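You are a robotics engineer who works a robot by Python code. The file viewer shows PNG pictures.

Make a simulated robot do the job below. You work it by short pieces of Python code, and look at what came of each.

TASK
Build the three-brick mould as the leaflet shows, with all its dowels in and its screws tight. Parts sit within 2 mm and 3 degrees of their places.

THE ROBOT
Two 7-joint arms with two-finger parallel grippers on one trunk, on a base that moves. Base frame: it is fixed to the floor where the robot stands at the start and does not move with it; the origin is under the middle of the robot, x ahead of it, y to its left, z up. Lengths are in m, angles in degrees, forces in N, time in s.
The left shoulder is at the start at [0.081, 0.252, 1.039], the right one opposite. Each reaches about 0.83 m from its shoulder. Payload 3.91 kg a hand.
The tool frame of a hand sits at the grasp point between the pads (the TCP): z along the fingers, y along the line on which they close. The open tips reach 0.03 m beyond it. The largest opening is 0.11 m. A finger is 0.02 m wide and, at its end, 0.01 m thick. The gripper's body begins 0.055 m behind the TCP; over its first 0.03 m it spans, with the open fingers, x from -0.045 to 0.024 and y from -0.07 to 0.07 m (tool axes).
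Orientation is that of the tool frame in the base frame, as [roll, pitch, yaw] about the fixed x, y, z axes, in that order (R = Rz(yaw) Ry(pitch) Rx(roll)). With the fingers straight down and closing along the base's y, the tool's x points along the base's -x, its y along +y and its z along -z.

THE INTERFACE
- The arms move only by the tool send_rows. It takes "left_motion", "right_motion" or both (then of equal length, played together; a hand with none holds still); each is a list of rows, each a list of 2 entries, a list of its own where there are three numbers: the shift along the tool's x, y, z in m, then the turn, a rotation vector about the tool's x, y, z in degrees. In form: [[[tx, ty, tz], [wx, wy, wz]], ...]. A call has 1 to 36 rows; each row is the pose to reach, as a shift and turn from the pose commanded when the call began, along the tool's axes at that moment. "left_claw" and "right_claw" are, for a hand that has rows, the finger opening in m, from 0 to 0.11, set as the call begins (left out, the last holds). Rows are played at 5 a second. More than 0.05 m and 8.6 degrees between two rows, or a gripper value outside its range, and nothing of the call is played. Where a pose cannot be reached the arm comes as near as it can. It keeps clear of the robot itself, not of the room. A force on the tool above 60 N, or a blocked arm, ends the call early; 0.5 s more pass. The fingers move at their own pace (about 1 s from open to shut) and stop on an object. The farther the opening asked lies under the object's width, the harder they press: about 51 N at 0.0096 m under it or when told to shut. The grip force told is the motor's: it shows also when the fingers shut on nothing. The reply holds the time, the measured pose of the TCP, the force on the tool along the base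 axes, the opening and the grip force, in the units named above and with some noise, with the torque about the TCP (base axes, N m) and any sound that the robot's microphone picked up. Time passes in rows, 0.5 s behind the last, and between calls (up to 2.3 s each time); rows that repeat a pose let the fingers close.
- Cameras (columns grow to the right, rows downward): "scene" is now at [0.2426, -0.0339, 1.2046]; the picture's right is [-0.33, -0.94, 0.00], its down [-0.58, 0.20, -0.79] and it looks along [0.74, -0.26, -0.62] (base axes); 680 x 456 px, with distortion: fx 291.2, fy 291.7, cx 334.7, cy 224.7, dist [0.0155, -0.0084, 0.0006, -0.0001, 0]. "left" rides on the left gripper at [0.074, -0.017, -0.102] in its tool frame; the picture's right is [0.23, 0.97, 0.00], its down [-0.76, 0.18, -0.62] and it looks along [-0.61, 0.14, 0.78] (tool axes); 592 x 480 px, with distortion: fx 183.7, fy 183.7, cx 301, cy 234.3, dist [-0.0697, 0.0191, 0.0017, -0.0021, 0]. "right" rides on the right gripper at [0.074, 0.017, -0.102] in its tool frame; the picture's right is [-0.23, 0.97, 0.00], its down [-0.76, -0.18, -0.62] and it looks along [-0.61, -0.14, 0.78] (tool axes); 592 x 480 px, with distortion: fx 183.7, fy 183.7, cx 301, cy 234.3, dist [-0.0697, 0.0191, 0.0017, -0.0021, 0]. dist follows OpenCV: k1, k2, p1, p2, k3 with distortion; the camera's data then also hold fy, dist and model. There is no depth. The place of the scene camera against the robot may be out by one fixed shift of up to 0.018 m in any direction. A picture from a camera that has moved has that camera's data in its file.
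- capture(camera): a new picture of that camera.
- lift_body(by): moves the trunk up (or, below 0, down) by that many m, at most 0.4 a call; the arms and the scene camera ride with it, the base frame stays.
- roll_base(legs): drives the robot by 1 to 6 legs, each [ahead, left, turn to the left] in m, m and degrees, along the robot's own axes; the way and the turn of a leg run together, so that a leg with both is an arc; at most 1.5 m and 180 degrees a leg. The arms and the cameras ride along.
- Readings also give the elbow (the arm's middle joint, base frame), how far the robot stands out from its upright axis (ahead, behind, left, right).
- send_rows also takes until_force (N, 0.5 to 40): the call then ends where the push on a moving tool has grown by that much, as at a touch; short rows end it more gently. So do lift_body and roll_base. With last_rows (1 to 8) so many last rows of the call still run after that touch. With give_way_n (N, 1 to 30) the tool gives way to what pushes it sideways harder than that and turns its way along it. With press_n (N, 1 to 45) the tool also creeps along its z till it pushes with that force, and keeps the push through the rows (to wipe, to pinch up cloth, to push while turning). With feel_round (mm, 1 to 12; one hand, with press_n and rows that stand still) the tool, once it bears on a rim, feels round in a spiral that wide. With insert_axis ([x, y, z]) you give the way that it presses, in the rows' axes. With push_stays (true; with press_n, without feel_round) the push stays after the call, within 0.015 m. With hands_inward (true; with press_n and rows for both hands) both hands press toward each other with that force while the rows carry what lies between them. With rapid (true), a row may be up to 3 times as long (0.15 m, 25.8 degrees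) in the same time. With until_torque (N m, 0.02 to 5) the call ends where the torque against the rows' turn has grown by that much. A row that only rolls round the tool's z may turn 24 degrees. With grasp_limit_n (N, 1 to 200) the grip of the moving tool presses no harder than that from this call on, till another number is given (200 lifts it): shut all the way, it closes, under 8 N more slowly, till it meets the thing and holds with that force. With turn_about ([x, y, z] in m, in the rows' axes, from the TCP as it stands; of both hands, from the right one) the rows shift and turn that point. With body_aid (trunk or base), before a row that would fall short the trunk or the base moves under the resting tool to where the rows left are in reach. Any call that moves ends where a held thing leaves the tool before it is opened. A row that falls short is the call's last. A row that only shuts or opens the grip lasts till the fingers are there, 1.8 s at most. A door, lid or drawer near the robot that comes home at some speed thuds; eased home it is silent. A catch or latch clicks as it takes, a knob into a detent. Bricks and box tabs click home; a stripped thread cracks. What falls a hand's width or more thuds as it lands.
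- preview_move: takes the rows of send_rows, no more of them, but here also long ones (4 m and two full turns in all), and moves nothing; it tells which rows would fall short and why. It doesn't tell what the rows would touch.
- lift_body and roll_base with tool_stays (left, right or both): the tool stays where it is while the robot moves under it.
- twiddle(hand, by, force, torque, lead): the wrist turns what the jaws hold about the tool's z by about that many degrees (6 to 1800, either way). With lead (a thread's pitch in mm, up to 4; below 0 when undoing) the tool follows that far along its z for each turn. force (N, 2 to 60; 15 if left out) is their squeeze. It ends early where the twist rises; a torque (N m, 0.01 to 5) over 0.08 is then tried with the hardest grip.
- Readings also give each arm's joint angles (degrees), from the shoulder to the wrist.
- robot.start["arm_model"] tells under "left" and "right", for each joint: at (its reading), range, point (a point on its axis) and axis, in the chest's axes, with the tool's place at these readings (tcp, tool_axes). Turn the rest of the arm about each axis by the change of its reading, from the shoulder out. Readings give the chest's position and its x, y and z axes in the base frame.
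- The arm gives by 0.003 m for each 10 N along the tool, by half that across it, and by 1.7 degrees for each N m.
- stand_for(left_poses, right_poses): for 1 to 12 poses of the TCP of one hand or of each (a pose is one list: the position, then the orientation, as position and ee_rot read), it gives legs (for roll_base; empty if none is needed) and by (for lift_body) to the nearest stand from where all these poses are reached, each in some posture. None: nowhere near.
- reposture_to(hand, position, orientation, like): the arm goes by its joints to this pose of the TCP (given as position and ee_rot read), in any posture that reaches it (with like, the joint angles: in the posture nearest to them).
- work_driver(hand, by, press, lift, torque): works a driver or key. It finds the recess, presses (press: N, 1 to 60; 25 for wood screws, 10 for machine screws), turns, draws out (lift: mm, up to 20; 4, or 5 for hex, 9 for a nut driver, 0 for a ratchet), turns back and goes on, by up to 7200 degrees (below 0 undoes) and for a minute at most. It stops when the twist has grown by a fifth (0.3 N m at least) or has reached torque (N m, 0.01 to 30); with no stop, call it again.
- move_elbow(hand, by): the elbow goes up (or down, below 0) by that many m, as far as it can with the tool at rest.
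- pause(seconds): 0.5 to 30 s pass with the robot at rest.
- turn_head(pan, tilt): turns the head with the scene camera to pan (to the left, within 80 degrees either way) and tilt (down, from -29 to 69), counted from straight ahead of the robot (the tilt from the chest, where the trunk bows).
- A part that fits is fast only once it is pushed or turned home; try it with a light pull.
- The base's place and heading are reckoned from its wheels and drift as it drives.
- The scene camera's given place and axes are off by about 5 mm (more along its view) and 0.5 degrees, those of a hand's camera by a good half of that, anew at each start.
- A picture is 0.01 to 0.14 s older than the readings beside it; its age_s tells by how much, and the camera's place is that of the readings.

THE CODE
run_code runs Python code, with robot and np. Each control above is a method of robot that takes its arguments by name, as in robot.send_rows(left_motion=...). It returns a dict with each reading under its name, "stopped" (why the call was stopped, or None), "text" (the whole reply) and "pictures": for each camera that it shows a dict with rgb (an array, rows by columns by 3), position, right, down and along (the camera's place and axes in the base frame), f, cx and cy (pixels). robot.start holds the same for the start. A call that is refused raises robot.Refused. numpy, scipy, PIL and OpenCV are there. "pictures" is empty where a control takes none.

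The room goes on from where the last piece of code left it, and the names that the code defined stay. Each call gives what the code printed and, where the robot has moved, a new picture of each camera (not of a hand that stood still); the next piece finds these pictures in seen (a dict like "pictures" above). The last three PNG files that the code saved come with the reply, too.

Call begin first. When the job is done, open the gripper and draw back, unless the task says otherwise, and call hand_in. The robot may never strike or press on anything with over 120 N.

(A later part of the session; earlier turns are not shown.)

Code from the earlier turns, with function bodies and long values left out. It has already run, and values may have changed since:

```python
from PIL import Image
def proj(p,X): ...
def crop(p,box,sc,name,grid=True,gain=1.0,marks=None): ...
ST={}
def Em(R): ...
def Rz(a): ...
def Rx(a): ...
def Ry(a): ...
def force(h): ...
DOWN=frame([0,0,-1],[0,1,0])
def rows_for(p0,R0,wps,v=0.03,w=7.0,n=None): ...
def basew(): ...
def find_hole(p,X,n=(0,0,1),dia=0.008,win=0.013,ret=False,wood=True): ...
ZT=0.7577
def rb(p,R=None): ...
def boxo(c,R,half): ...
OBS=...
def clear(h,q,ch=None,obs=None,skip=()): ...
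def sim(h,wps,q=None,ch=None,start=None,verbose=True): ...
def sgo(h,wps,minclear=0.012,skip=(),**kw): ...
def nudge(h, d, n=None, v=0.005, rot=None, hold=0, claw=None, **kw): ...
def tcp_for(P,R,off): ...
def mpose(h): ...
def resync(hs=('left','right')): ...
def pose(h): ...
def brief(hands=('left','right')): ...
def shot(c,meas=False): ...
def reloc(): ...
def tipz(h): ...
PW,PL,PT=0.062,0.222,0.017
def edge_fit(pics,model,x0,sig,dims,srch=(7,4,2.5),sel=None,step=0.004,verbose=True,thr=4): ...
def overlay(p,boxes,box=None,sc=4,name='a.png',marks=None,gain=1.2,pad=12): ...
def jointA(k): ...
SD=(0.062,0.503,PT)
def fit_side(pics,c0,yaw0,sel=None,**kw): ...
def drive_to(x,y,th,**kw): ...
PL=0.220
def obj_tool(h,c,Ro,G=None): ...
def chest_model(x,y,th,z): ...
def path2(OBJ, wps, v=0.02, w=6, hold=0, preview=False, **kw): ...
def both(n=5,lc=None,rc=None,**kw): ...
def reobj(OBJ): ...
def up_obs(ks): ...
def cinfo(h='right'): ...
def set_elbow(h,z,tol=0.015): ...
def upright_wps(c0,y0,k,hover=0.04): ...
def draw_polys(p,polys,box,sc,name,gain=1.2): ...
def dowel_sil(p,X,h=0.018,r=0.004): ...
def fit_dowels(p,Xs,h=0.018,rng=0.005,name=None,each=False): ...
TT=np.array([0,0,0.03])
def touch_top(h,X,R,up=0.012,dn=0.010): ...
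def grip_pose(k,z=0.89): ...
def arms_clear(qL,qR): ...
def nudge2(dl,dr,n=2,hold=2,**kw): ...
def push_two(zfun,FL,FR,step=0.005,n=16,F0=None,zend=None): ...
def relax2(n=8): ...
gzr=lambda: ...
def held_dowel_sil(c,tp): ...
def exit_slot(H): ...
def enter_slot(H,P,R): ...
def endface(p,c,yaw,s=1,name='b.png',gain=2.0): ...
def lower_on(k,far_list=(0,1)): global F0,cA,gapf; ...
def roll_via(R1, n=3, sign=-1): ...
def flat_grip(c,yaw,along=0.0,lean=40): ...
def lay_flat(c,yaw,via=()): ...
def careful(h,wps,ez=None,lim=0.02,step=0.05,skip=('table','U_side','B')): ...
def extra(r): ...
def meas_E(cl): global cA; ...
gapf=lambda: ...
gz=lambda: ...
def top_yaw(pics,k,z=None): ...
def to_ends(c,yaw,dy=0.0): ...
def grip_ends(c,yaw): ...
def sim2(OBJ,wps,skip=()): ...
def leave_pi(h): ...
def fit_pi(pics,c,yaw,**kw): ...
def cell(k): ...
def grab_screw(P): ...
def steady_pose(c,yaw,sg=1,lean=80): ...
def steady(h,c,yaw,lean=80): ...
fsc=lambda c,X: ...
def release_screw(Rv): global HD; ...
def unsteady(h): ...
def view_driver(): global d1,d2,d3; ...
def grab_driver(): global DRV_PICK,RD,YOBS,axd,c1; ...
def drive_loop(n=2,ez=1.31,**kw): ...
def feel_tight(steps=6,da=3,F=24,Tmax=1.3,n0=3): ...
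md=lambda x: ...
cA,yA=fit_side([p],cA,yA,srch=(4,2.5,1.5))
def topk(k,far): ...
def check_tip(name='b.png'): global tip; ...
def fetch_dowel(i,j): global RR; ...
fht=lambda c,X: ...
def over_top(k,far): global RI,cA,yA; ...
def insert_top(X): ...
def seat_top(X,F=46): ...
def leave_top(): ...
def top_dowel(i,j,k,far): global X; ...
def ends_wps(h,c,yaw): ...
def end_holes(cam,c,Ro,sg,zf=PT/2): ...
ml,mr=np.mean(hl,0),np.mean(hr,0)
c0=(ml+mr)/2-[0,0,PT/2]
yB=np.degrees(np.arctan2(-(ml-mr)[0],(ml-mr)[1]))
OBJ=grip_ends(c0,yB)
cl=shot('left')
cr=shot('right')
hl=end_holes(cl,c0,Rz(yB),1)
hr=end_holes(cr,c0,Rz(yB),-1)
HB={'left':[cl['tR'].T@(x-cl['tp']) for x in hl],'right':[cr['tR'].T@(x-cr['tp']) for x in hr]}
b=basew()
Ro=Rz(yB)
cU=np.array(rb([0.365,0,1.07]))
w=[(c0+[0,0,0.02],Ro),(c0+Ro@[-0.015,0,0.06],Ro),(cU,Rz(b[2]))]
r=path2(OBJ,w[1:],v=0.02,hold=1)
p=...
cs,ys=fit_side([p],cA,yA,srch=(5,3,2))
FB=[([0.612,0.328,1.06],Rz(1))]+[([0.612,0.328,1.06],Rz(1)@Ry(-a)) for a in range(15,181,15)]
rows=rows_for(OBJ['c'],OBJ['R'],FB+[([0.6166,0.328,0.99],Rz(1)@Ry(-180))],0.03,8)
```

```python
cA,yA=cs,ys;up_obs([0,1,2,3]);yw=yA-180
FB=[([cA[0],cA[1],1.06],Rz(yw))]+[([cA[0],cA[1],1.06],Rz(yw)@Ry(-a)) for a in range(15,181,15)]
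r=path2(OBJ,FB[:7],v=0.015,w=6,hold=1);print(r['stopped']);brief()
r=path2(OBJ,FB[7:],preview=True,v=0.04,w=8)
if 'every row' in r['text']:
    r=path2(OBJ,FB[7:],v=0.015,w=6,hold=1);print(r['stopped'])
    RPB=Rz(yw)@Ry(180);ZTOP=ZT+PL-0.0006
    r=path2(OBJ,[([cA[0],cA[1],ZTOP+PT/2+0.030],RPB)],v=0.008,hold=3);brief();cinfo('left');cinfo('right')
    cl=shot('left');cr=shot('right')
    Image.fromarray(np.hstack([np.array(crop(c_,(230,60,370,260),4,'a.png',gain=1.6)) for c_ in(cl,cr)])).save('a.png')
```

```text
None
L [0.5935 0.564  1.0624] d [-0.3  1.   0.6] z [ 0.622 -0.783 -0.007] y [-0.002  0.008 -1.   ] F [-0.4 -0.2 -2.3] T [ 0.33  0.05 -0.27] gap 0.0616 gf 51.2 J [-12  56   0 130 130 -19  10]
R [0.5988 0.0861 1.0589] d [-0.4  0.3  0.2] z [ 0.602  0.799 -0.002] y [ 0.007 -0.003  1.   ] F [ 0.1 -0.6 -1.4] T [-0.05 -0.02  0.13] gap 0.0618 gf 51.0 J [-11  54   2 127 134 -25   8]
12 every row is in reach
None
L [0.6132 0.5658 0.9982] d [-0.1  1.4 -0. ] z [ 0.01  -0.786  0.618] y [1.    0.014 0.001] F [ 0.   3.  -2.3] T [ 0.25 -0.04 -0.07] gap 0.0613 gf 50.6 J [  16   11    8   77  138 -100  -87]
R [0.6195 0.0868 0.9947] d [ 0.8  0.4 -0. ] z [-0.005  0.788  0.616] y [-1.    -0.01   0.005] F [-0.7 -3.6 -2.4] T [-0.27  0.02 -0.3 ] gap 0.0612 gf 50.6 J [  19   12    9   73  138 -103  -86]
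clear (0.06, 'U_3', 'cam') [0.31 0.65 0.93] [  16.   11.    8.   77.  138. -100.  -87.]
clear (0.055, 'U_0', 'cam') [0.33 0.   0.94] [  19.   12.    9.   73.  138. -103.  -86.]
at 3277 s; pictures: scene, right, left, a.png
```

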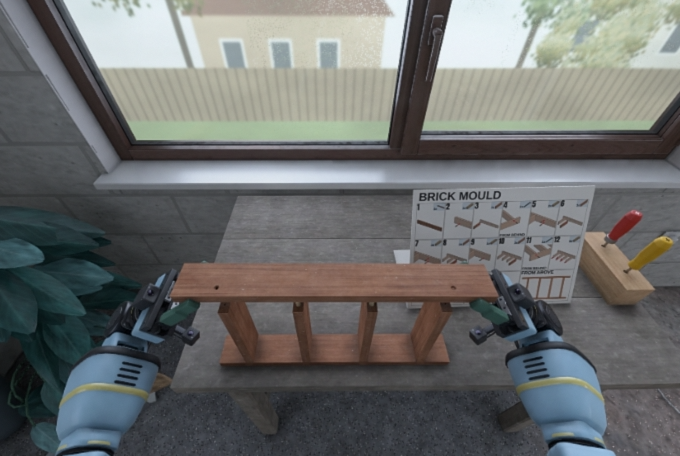

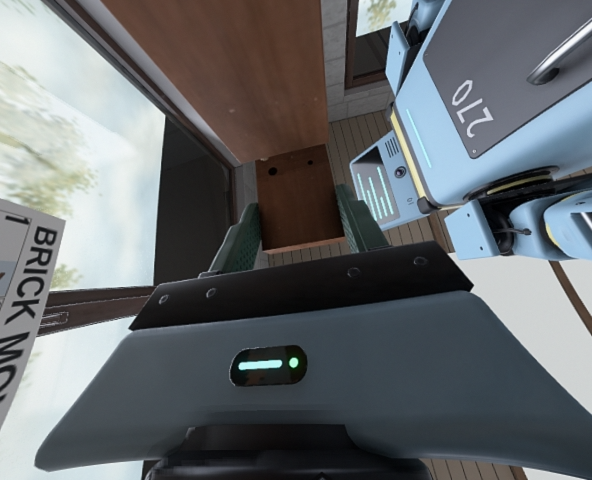

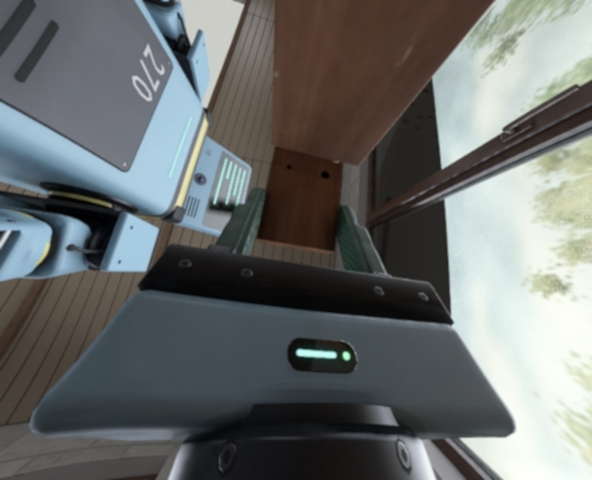

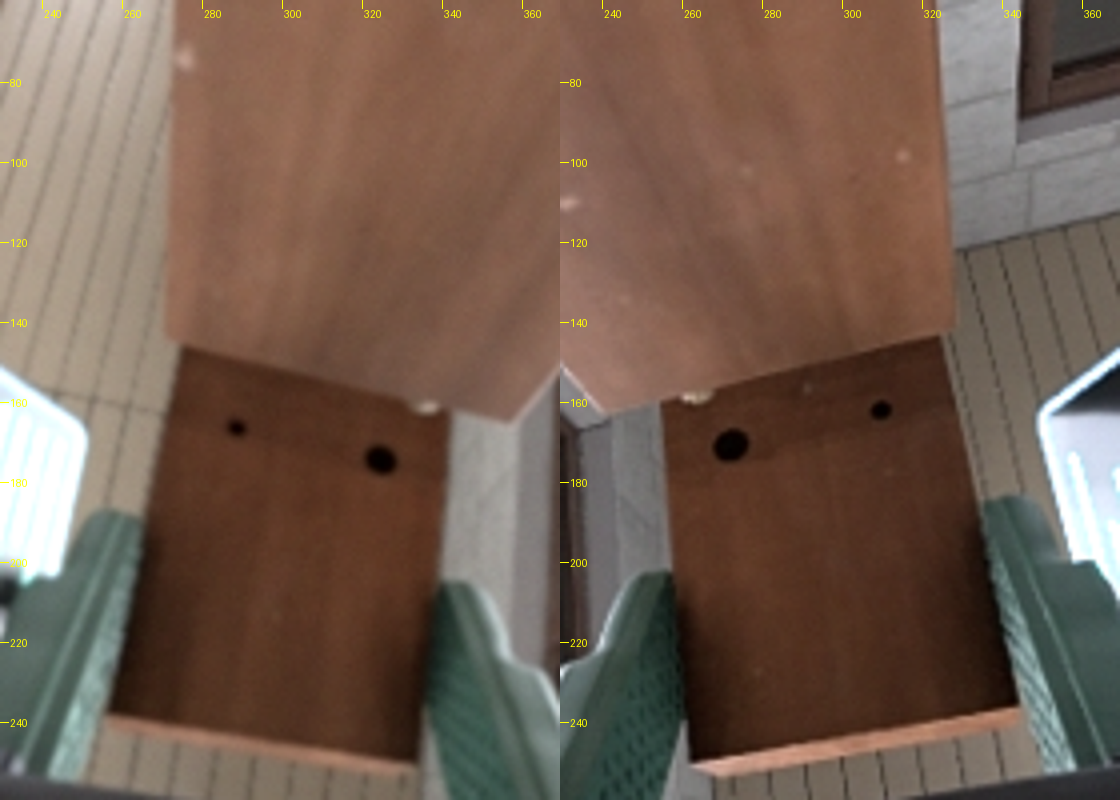

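```python
def meas_end(h,draw=None):
    cam=shot(h);sg=1 if h=='left' else -1;k=3 if sg>0 else 0
    J=jointA(k);mdE=lambda x:(np.array([x[0],x[1],x[2]-PL/2]),Rz(x[3])@Rx(90))
    xe=edge_fit([cam],mdE,[J[0],J[1],ZTOP,yA],[0.004,0.004,0.002,0.5],(PW,PL,PT),srch=(8,5,3,1.5),sel=lambda P:P[1]>0.02 and P[2]*sg>0,step=0.002,verbose=False)
    # B from the grip
    tp,tR=cam['tp'],cam['tR'];Rb=tR@OBJ['G'][h][1].T;cb=tp-Rb@OBJ['G'][h][0];Jb=cb+Rb@[0,sg*0.186,PT/2]
    mdB=lambda x:(Jb+[x[0],0,x[1]]-Rb@[0,sg*0.186,PT/2],Rb)
    xb=edge_fit([cam],mdB,[0,0],[0.002,0.002],SD,srch=(4,2.5,1.5),sel=lambda P:0.18<P[1]*sg<0.212 and P[2]>0,step=0.002,verbose=False)
    cb2,_=mdB(xb);hs=end_holes(cam,cb2,Rb,sg)
    if hs[0] is None or hs[1] is None: hs=[tp+tR@x for x in HB[h]];tag='(grip)'
    else: tag='sep %.1f'%(np.linalg.norm(hs[0]-hs[1])*1000)
    Bj=np.mean(hs,0);Bg=np.mean([tp+tR@x for x in HB[h]],0);E=xe[:3]
    print(h,'E',np.round(E,4),'yaw %.1f'%xe[3],'dB',np.round(xb*1000,1),tag,'e',np.round((E-Bj)*1000,1),'e(grip)',np.round((E-Bg)*1000,1))
    if draw:overlay(cam,[(*mdE(xe),(PW,PL,PT)),(cb2,Rb,SD)],box=(235,100,365,230),sc=6,name=draw,gain=1.7,marks=hs+[E+Rz(yA-180)@[0.016,sg*0.003,0.0105]])
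    return E-Bj,E-Bg
el,elg=meas_end('left','a.png');er,erg=meas_end('right','b.png')
```

```text
left E [0.6143 0.5093 0.9763] yaw 180.7 dB [-0.3 -2. ] sep 31.5 e [  0.9  -1.3 -31. ] e(grip) [  0.6  -0.5 -33. ]
right E [0.6182 0.1421 0.9774] yaw 180.9 dB [ 0.5 -0.8] sep 32.1 e [ -0.7   1.2 -27.3] e(grip) [ -1.    0.5 -28.1]
at 3277 s; pictures: a.png, b.png
```

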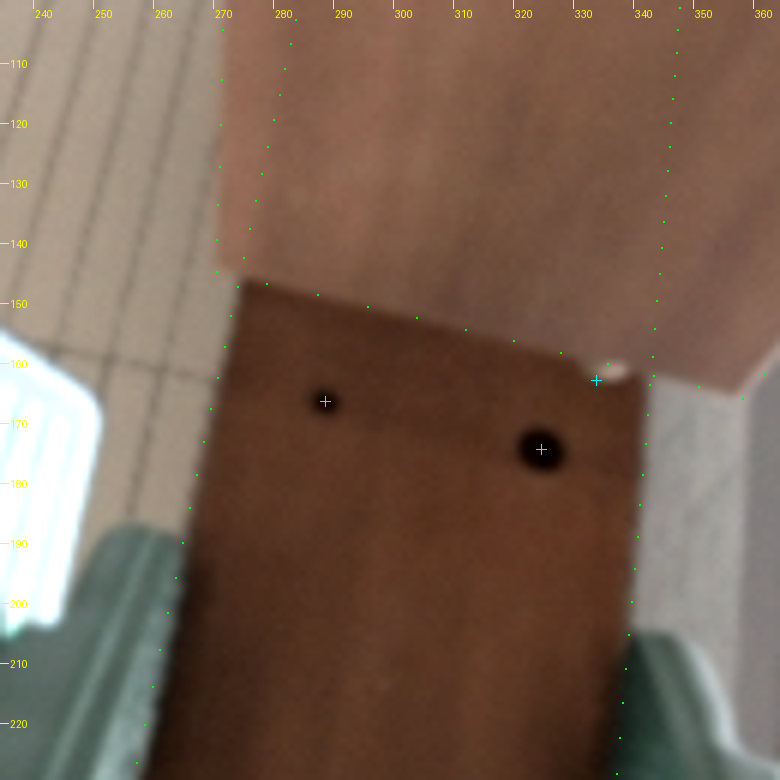

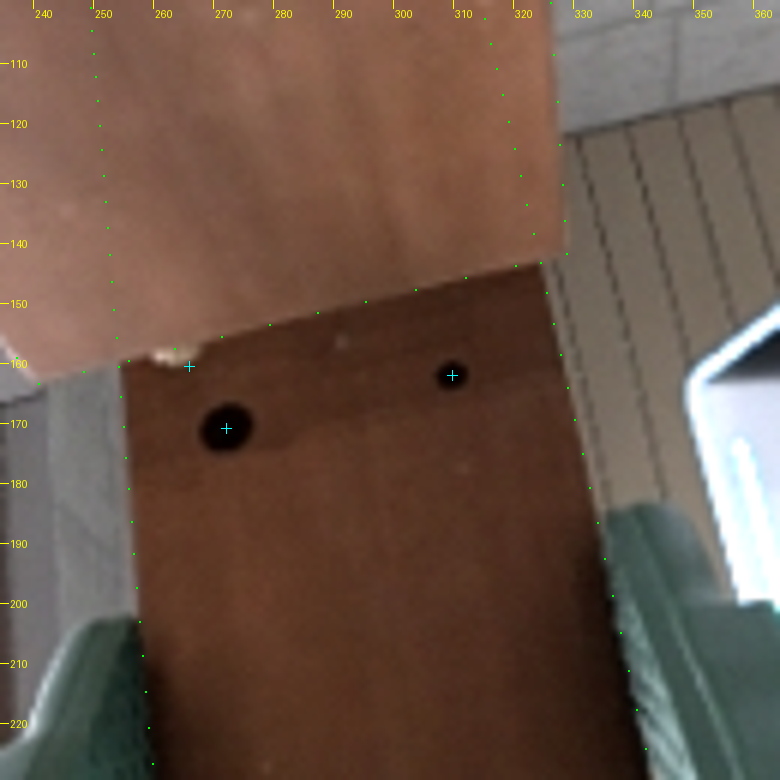

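```python
def servo_B(gap,it=3):
    for i in range(it):
        el,elg=meas_end('left');er,erg=meas_end('right');el=(el+elg)/2;er=(er+erg)/2;ym=(el[1]+er[1])/2
        dl=np.array([el[0],ym,el[2]+gap]);dr=np.array([er[0],ym,er[2]+gap])
        if max(abs(el[0]),abs(er[0]),abs(ym))<0.0005 and max(abs(dl[2]),abs(dr[2]))<0.0012:break
        k=np.array([0.8,0.8,1]);nudge2(dl*k,dr*k,n=max(2,int(abs(dl[2])/0.005)),hold=3)
servo_B(0.018,4);brief()
meas_end('left','a.png');meas_end('right','b.png')
```

```text
left E [0.6143 0.5093 0.9763] yaw 180.7 dB [-0.3 -2.1] sep 31.4 e [  0.9  -1.4 -30.8] e(grip) [  0.6  -0.5 -32.9]
right E [0.6182 0.1421 0.9774] yaw 180.9 dB [ 0.5 -0.8] sep 32.1 e [ -0.7   1.2 -27.4] e(grip) [ -1.    0.5 -28.1]
left E [0.615  0.51   0.9762] yaw 181.0 dB [-0.3 -1.2] sep 30.9 e [  1.   -0.1 -18.2] e(grip) [  0.7   0.1 -19.3]
right E [0.619  0.1346 0.9672] yaw 180.9 dB [ 0.6 -0.7] (grip) e [  0.7  -7.1 -28.2] e(grip) [  0.7  -7.1 -28.2]
left E [0.6141 0.5096 0.978 ] yaw 180.9 dB [-0.3 -0.4] (grip) e [ -0.7   2.6 -16.3] e(grip) [ -0.7   2.6 -16.3]
right E [0.6182 0.1423 0.9768] yaw 180.8 dB [ 0.5 -0.8] (grip) e [-1.1  3.6 -9.3] e(grip) [-1.1  3.6 -9.3]
left E [0.6138 0.51   0.9769] yaw 181.1 dB [-0.3 -1.1] (grip) e [ -0.5   0.4 -19.5] e(grip) [ -0.5   0.4 -19.5]
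right E [0.6184 0.1345 0.9663] yaw 180.8 dB [ 0.5 -0.8] (grip) e [  0.1  -6.8 -28. ] e(grip) [  0.1  -6.8 -28. ]
L [0.6138 0.5613 0.9832] d [ 0.3 -0.2 -0.5] z [ 0.007 -0.789  0.614] y [1.    0.011 0.003] F [-0.4  2.  -2.4] T [ 0.43 -0.06 -0.12] gap 0.0613 gf 51.6 J [  17   11    8   74  137 -102  -90]
R [0.6173 0.083  0.9751] d [-0.6 -0.5  1.7] z [-0.007  0.78   0.625] y [-1.    -0.011  0.002] F [ 1.7 -1.8  2.8] T [ 0.07  0.01 -0.37] gap 0.0612 gf 50.8 J [  20   13    8   68  139 -106  -90]
left E [0.614  0.51   0.9776] yaw 180.9 dB [-0.1 -0.4] (grip) e [  0.1   3.1 -16.8] e(grip) [  0.1   3.1 -16.8]
right E [0.6193 0.1345 0.9639] yaw 180.8 dB [ 0.6 -0.7] (grip) e [  1.   -4.1 -21. ] e(grip) [  1.   -4.1 -21. ]
at 3281 s; pictures: scene, right, left, a.png, b.png
```

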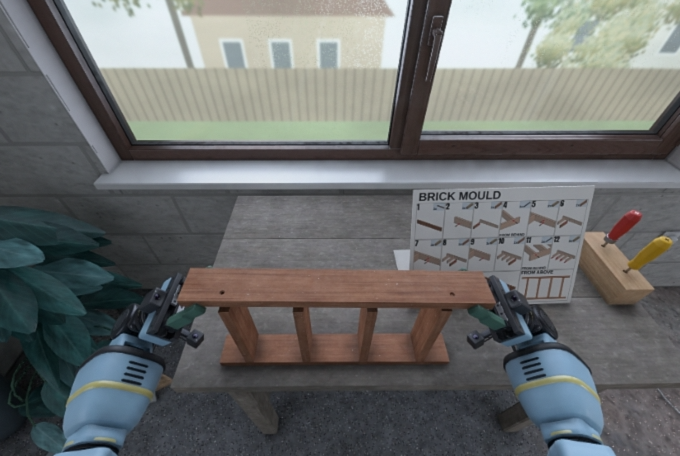

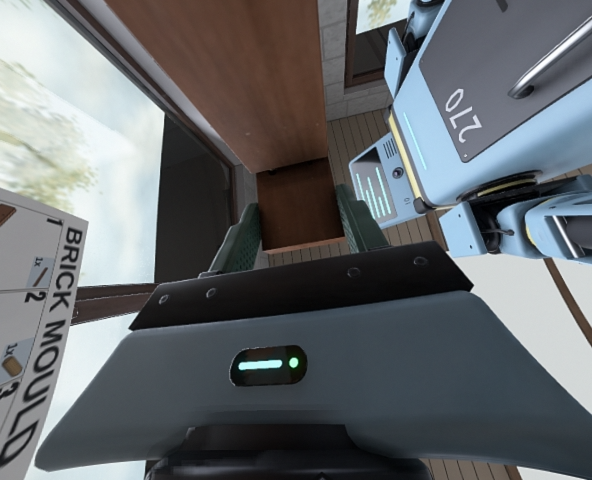

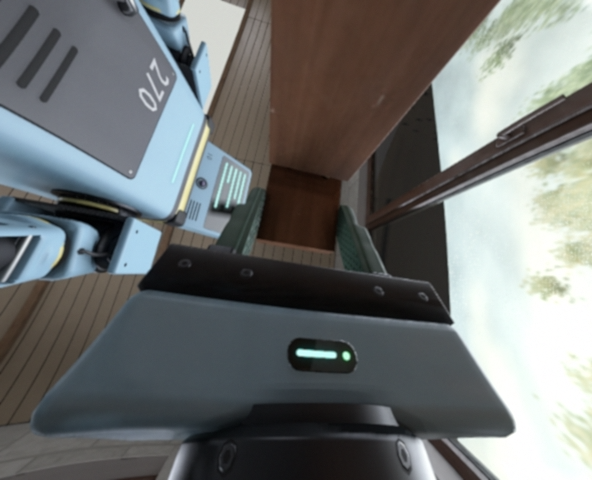

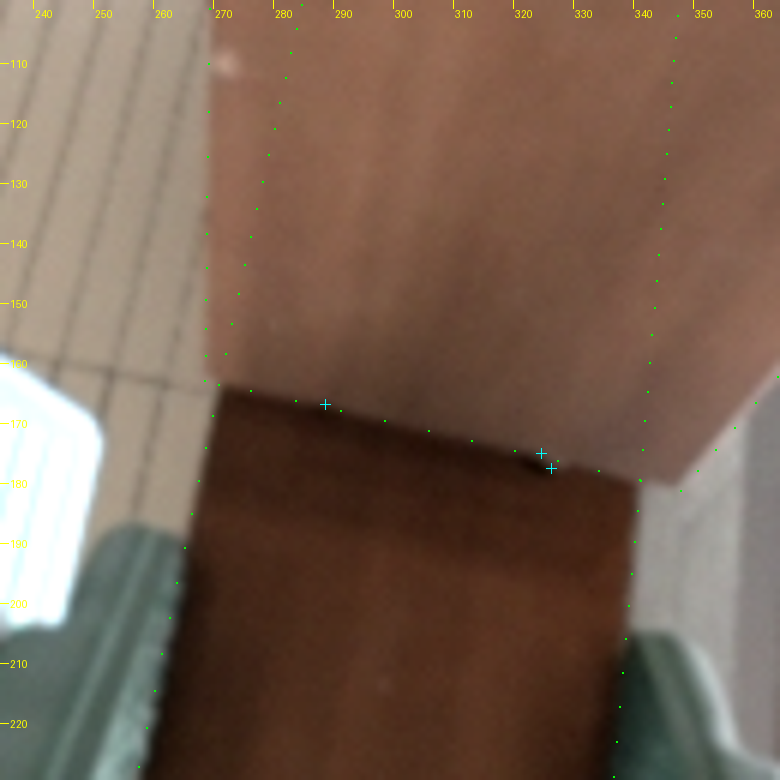

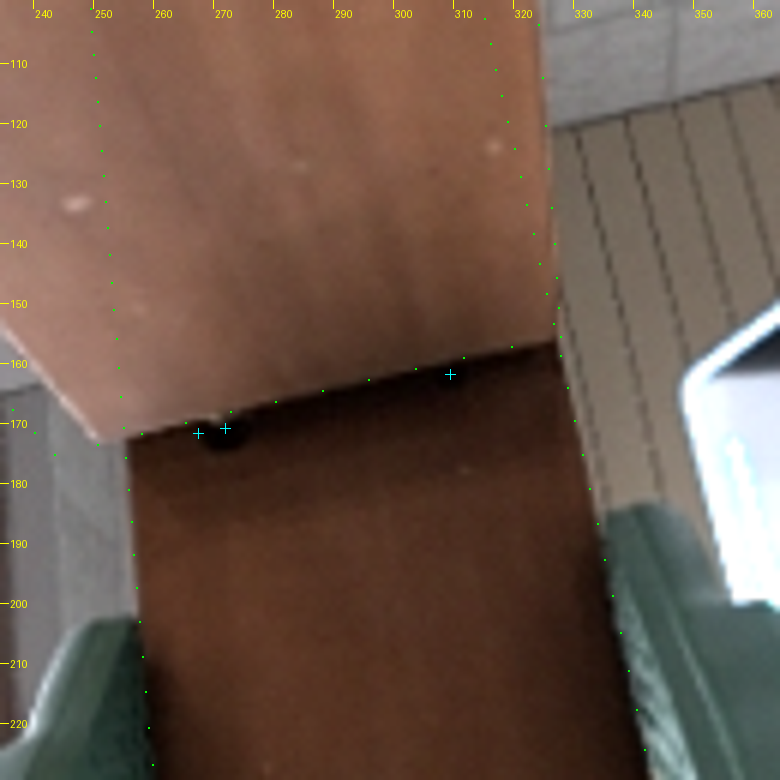

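```python
nudge2([0,0.002,0.0],[0,0.002,0.0095],n=3,hold=3);brief()
EE={'left':np.array([0.6143,0.5097,0.9767]),'right':np.array([0.6184,0.1422,0.9771])}
def meas_end(h,draw=None):
    cam=shot(h);sg=1 if h=='left' else -1
    mdE=lambda x:(np.array([x[0],x[1],x[2]-PL/2]),Rz(x[3])@Rx(90))
    xe=edge_fit([cam],mdE,[*EE[h],yA],[0.0015,0.001,0.0007,0.4],(PW,PL,PT),srch=(3,2,1.5),sel=lambda P:P[1]>0.02 and P[2]*sg>0,step=0.002,verbose=False)
    tp,tR=cam['tp'],cam['tR'];Rb=tR@OBJ['G'][h][1].T;cb=tp-Rb@OBJ['G'][h][0]
    hs=[tp+tR@x for x in HB[h]];Bg=np.mean(hs,0)+[-0.0002*sg,0.0004*sg,-0.0008];E=xe[:3]
    print(h,'E',np.round(E,4),'yaw %.1f'%xe[3],'e',np.round((E-Bg)*1000,1),end=' | ' if sg>0 else '\n')
    if draw:overlay(cam,[(*mdE(xe),(PW,PL,PT)),(cb,Rb,SD)],box=(235,100,365,230),sc=6,name=draw,gain=1.7,marks=hs)
    return E-Bg
def servo_B(gap,it=3):
    for i in range(it):
        el=meas_end('left');er=meas_end('right');ym=(el[1]+er[1])/2
        dl=np.array([el[0],ym,el[2]+gap]);dr=np.array([er[0],ym,er[2]+gap])
        if max(abs(el[0]),abs(er[0]),abs(ym))<0.0005 and max(abs(dl[2]),abs(dr[2]))<0.0012:break
        if max(np.abs(dl).max(),np.abs(dr).max())>0.007:raise RuntimeError('big step')
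        k=np.array([0.8,0.8,0.9]);nudge2(dl*k,dr*k,n=2,hold=3)
servo_B(0.0145,5);brief();meas_end('left','a.png');meas_end('right','b.png')
```

```text
L [0.6139 0.5616 0.983 ] d [ 0.4 -1.9 -0.7] z [ 0.009 -0.781  0.624] y [1.    0.012 0.001] F [-0.6  0.5 -1.5] T [-0.06 -0.02 -0.13] gap 0.0612 gf 51.1 J [  17   11    8   74  137 -102  -89]
R [0.6198 0.0839 0.9839] d [ 1.8 -1.6  1. ] z [-0.005  0.789  0.614] y [-1.    -0.01   0.004] F [ 1.1 -0.6 -1.9] T [-0.32  0.01 -0.35] gap 0.0612 gf 50.9 J [  19   13    8   71  138 -104  -88]
left E [0.6142 0.5103 0.9763] yaw 181.0 e [  0.5   0.9 -18. ] | right E [0.618  0.1432 0.9774] yaw 180.9 e [ -0.5   2.8 -15.5]
left E [0.6142 0.5105 0.9765] yaw 181.0 e [  0.3  -0.5 -15. ] | right E [0.618  0.1431 0.9765] yaw 180.8 e [ -0.1   1.2 -15. ]
L [0.6139 0.565  0.9811] d [0.  0.  0.6] z [ 0.006 -0.778  0.628] y [1.    0.009 0.002] F [-1.6  0.2 -1.2] T [-0.27 -0.03 -0.24] gap 0.0612 gf 50.5 J [  18   10    8   72  138 -103  -90]
R [0.6181 0.0858 0.9823] d [ 0.6 -1.1  0.3] z [-0.005  0.794  0.607] y [-1.    -0.01   0.004] F [ 1.4  0.2 -3.8] T [-0.49 -0.01 -0.37] gap 0.0612 gf 51.2 J [  19   13    8   71  138 -104  -88]
left E [0.6142 0.5105 0.9765] yaw 181.1 e [  0.3  -0.5 -15. ] | right E [0.618  0.1431 0.9765] yaw 180.8 e [ -0.1   1.2 -15. ]
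at 3284 s; pictures: scene, right, left, a.png, b.png
```

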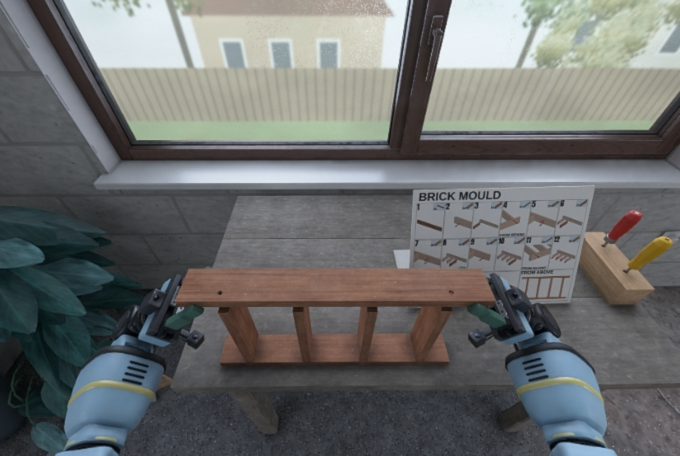

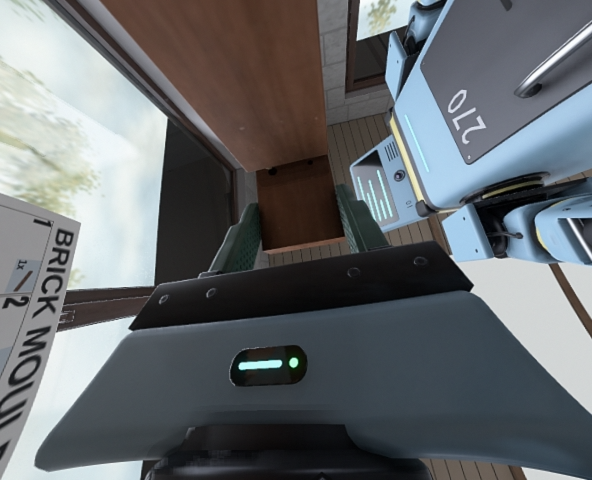

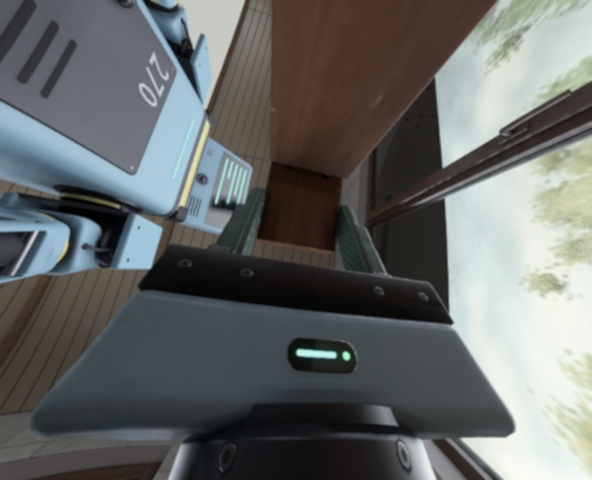

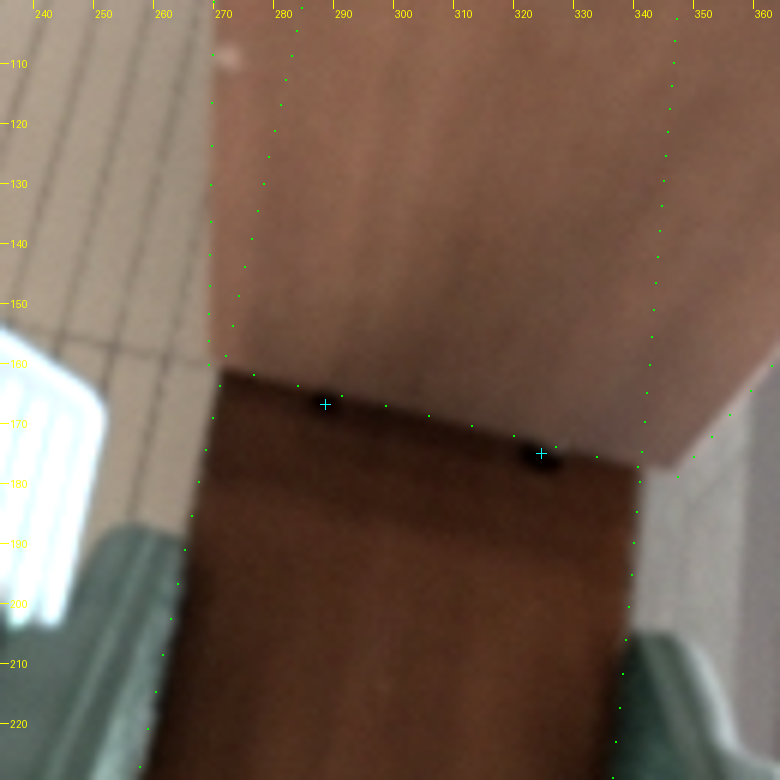

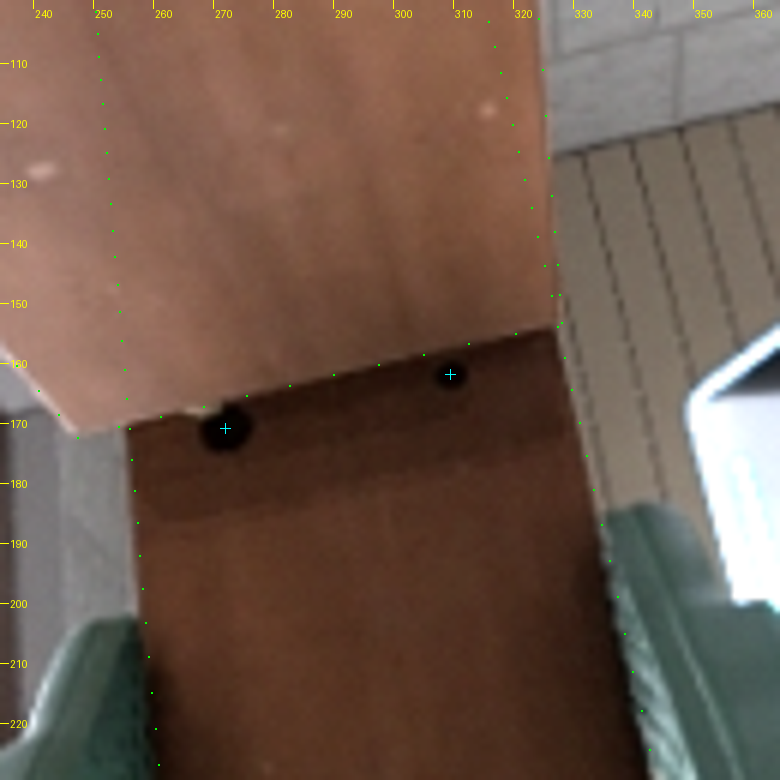

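```python
nudge2([0.0002,0.0004,0],[0,0.0004,0],n=1,hold=2)
F0={h:force(h).copy() for h in('left','right')}
r=nudge2([0,0,-0.011],[0,0,-0.011],n=14,hold=0,until_force=6);print(r['stopped']);both(2);brief()
meas_end('left','a.png');meas_end('right','b.png')
```

```text
stopped in row 14 (left hand): the force on the tool changed by as much as was asked; the commanded pose now lies on the row's line, as far along as the tool got
L [0.6134 0.5643 0.9715] d [0.1 0.  0. ] z [ 0.005 -0.777  0.629] y [1.    0.01  0.004] F [-3.   1.8  1.1] T [-0.27  0.02 -0.04] gap 0.0612 gf 51.3 J [  18   10    8   70  137 -105  -91]
R [0.6186 0.0871 0.9746] d [0. 0. 0.] z [-0.008  0.791  0.612] y [-1.    -0.011  0.001] F [ 3.3 -1.6  1.9] T [-0.42 -0.1  -0.27] gap 0.0612 gf 50.9 J [  20   13    8   68  138 -106  -90]
left E [0.6139 0.5088 0.977 ] yaw 180.9 e [ 0.6 -1.6 -5.5] | right E [0.6187 0.1423 0.9786] yaw 180.9 e [-0.4  0.2 -5.7]
at 3289 s; pictures: scene, right, left, a.png, b.png
```

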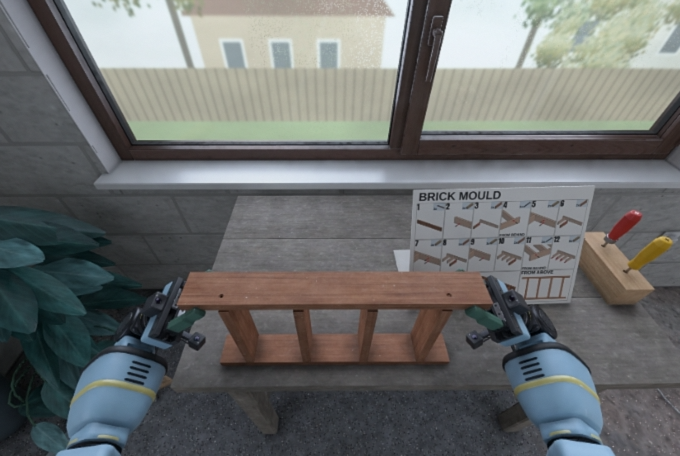

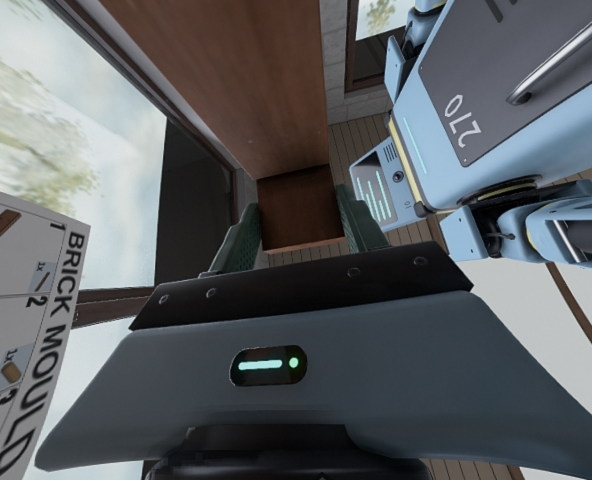

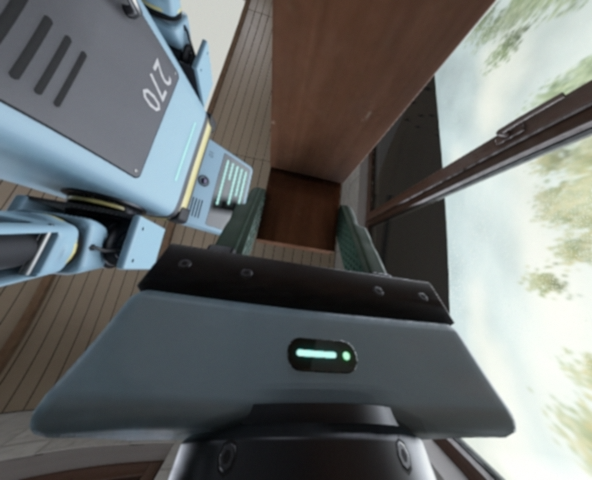

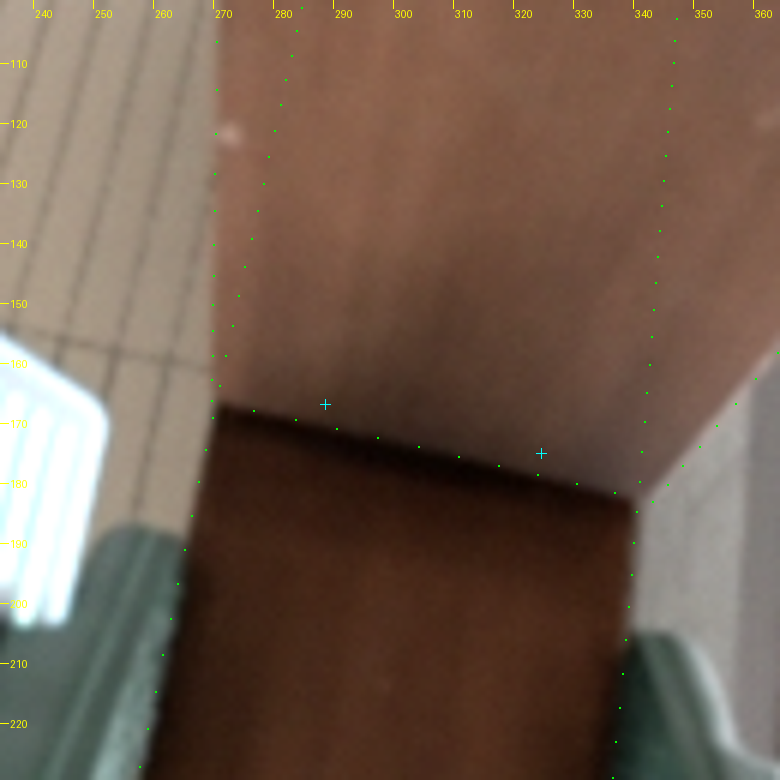

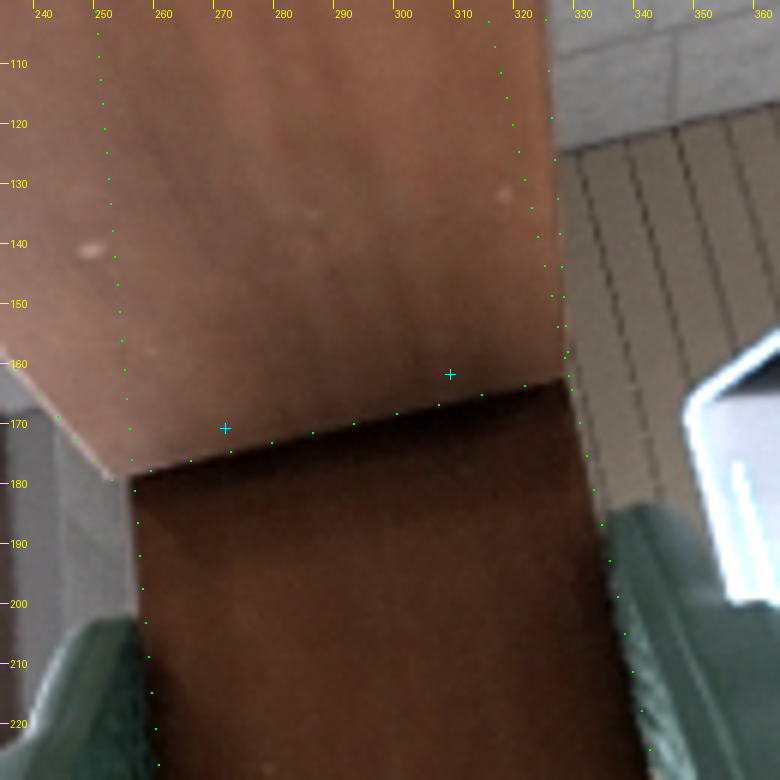

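```python
gB=lambda:[mpose(h)[0][2]-z0 for h,z0 in(('left',0.9660),('right',0.9672))]
push_two(gB,22,22,step=0.003,n=8);brief()
relax2();brief();meas_end('left','a.png');meas_end('right','b.png')
sc=shot('scene');crop(sc,(170,255,500,375),3,'c.png',gain=1.4)
```

```text
[5.1 6.1]@8+9 [4.  4.4]@13+13 [4.1 3.4]@19+20 [3.6 3.4]@21+19 [3.6 3.2]@21+21 lat [-1.  1.] [ 0. -1.] None
L [0.6137 0.5647 0.9696] d [ 1.1 -0.2  8.7] z [ 0.004 -0.776  0.631] y [1.    0.012 0.009] F [-0.5  1.4 21. ] T [-0.16  0.13 -0.09] gap 0.0612 gf 51.0 J [  19   10    8   69  137 -105  -92]
R [0.6182 0.0876 0.9704] d [-1.4  0.4  7.1] z [-0.013  0.779  0.627] y [-1.    -0.014 -0.003] F [ 0.2 -0.9 20.6] T [ 0.02  0.06 -0.19] gap 0.0612 gf 50.8 J [  20   12    8   66  138 -107  -91]
L [0.6133 0.5647 0.9698] d [0. 0. 0.] z [ 0.008 -0.779  0.627] y [1.    0.016 0.007] F [ 0.5  1.3 -2. ] T [-0.17 -0.08  0.  ] gap 0.0612 gf 51.4 J [  18   10    8   70  137 -105  -92]
R [0.6187 0.0878 0.9705] d [0. 0. 0.] z [-0.014  0.78   0.625] y [-1.    -0.017 -0.002] F [-1.7 -0.9  1.5] T [ 0.2  -0.13 -0.19] gap 0.0612 gf 50.9 J [  20   12    8   67  138 -107  -90]
left E [0.6142 0.5093 0.9773] yaw 180.9 e [ 0.5 -1.4 -3.3] | right E [0.6185 0.1426 0.9771] yaw 181.0 e [-0.4  0.2 -4.2]
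at 3298 s; pictures: scene, a.png, b.png, c.png
```

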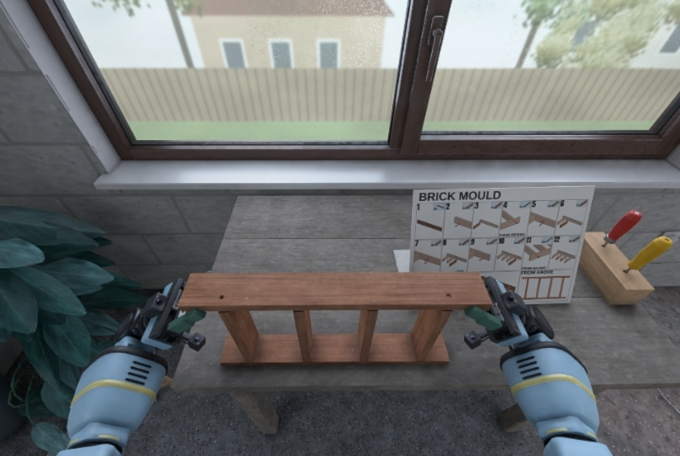

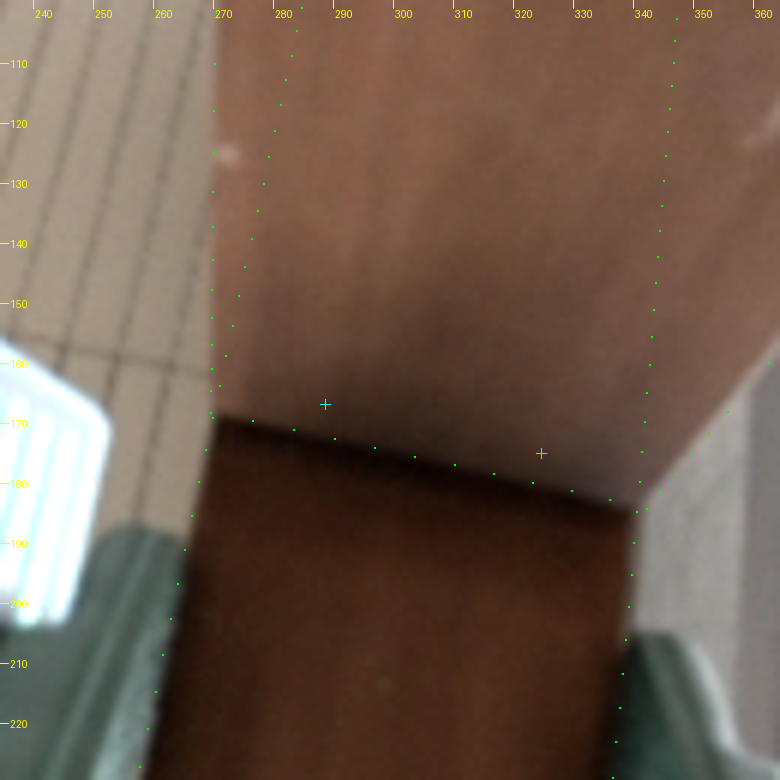

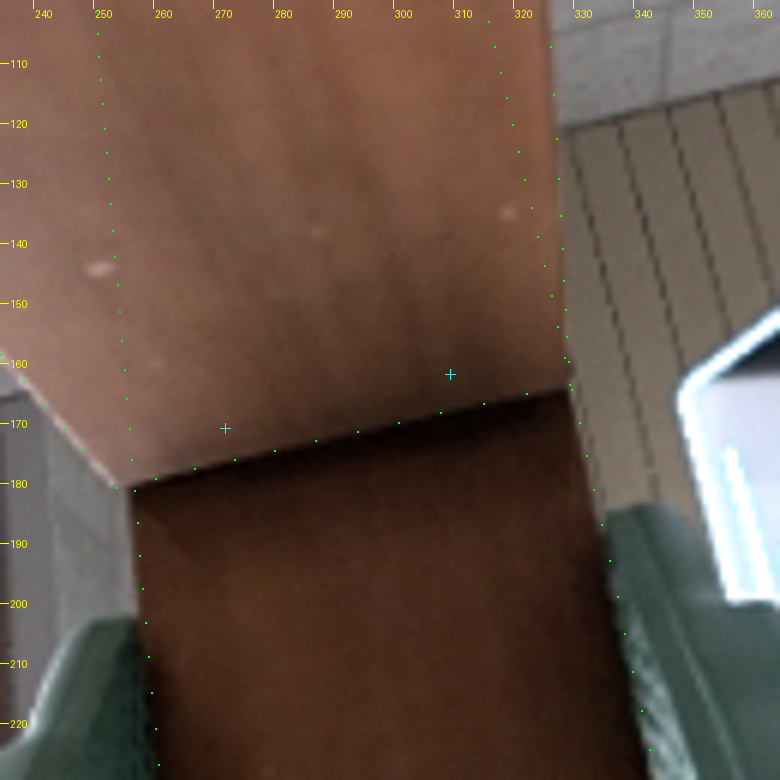

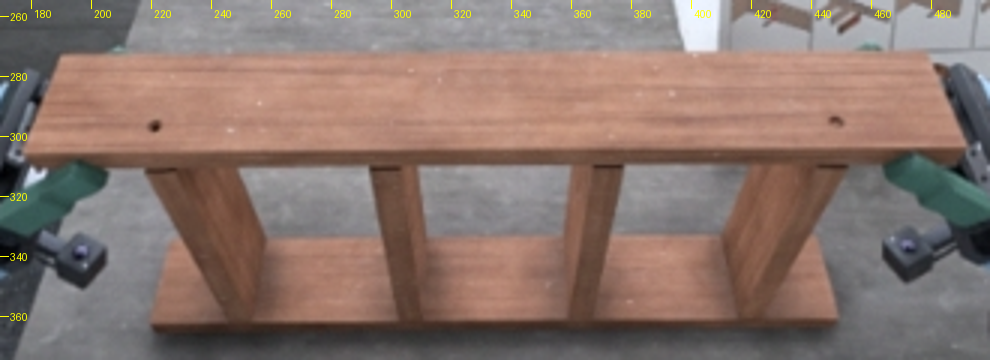

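```python
GPI={h:pose(h) for h in('left','right')}
both(7,0.088,0.088);resync()
nudge2([0,0.075,0.004],[0,-0.075,0.004],n=8,hold=1)
cT=np.array([0.6163,0.326,ZTOP+PT/2+0.002]);yT=0.75;OBS['U_B']=boxo(cT,Rz(yT),np.array(SD)/2)
for h in('left','right'):
    sg=1 if h=='left' else -1;p=GPI[h][0]
    sgo(h,[([p[0],p[1]+sg*0.1,1.01],Rz(-90*sg)@Ry(-85)@DOWN),([p[0]+0.02,p[1]+sg*0.07,1.10],Rz(-90*sg)@Ry(-30)@DOWN)],minclear=0.015,claw=0.0);set_elbow(h,1.22)
sc=shot('scene');md=lambda x:(np.array([x[0],x[1],cT[2]+0.0015]),Rz(x[2]))
x=edge_fit([sc],md,[cT[0],cT[1],yT],[0.005,0.005,1],SD);print(x)
RV={'left':Rz(-90)@DOWN,'right':Rz(90)@DOWN}
def over_B(yl,yr,xo=0.005,up=0.02):
    for h,yy in(('left',yl),('right',yr)):
        sgo(h,[(tcp_for(cT*[1,1,0]+Rz(yT)@[xo,yy,ZTOP+PT+up],RV[h],TT),RV[h])],hold=2)
    print(arms_clear(ST['left_joint angles'],ST['right_joint angles']))
over_B(0.14,-0.14);brief()
```

```text
edge fit [0.6187 0.325  0.9291] n 410 med 0.15
[0.6187 0.325  0.9291]
(0.178, 'fore', 'fore')
L [0.6205 0.4661 1.0435] d [ 0.7 -0.9 -0.2] z [ 0.003  0.005 -1.   ] y [ 1.    -0.     0.003] F [-0.  -0.2 -0.1] T [ 0.    0.   -0.01] gap 0.0002 gf 28.9 J [ 88  36 -80 115  83 -97 -13]
R [0.6235 0.1836 1.0444] d [ 0.2 -1.5  0.2] z [ 0.002 -0.002 -1.   ] y [-1.    -0.003 -0.002] F [-0.3  1.   0.2] T [ 0.01  0.04 -0.01] gap 0.0002 gf 29.3 J [ 87  38 -79 115  83 -97 -15]
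at 3317 s; pictures: scene, right, left
```

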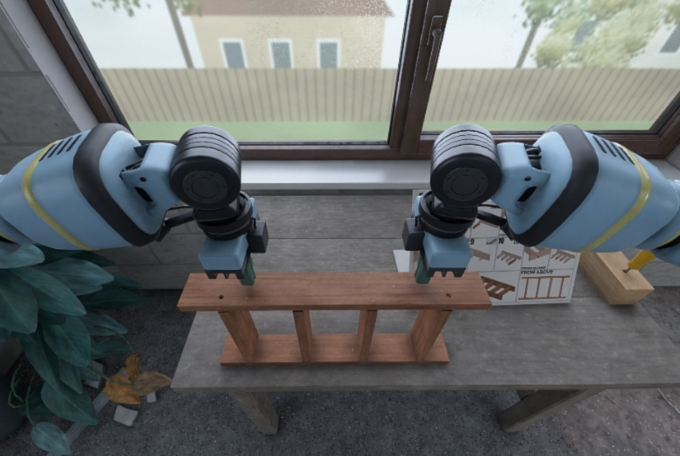

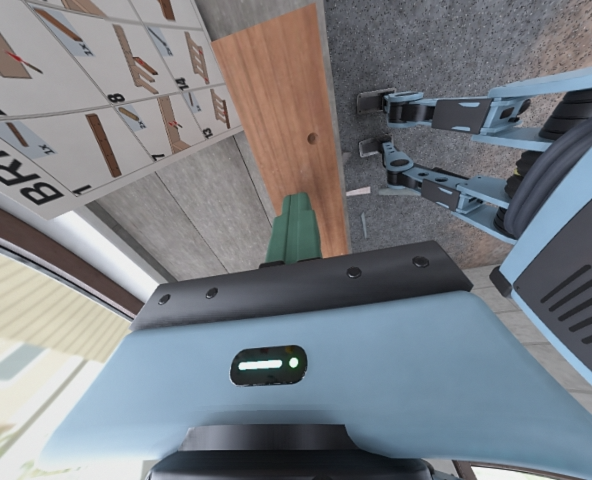

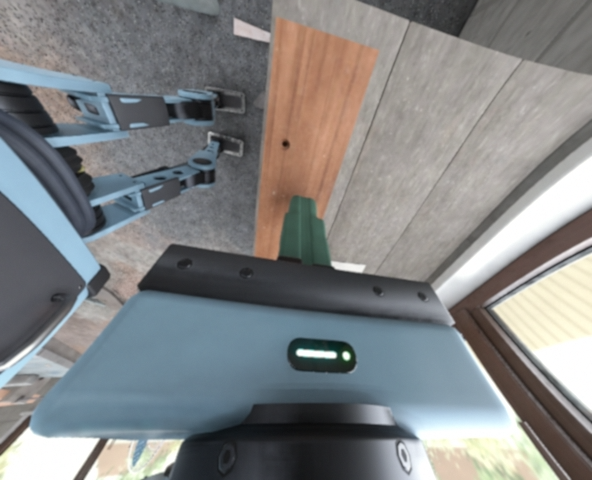

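```python
gT=lambda:[tipz(h)-ZTOP-PT for h in('left','right')]
def touch2():
    for h in('left','right'):nudge(h,[0,0,-0.026],n=16,until_force=4)
    both(2);print('touch',np.round(np.array(gT())*1000,1))
touch2();push_two(gT,50,50,step=0.004,n=14);brief();relax2();print(np.round(np.array(gT())*1000,1))
```

```text
touch [6.8 6. ]
[6.7 5.9]@7+10 [6.6 5.9]@20+20 [6.4 4.9]@26+26 [4.3 5.5]@33+33 [3.2 4.1]@39+36 [3.2 1.7]@46+44 [2.8 1.2]@47+47 [2.5 2.6]@47+49 [2.4 2.4]@49+50 lat [1. 3.] [-0. -0.] None
L [0.6207 0.468  1.0265] d [-0.1 -0.2 23.9] z [ 0.023  0.    -1.   ] y [1.    0.003 0.023] F [ 0.8  2.9 49.1] T [ 0.12  0.06 -0.02] gap 0.0002 gf 28.9 J [ 86  36 -81 114  80 -95 -13]
R [0.6232 0.1843 1.0265] d [-1.3  0.4 25.1] z [ 0.023  0.007 -1.   ] y [-1.    -0.003 -0.023] F [-0.5 -0.2 50. ] T [-0.17  0.07  0.02] gap 0.0002 gf 29.0 J [ 85  38 -80 115  79 -95 -16]
  (resync left 4.6 mm)
  (resync right 4.7 mm)
  (resync right 4.0 mm)
[3.4 1.9]
at 3339 s; pictures: scene, right, left
```

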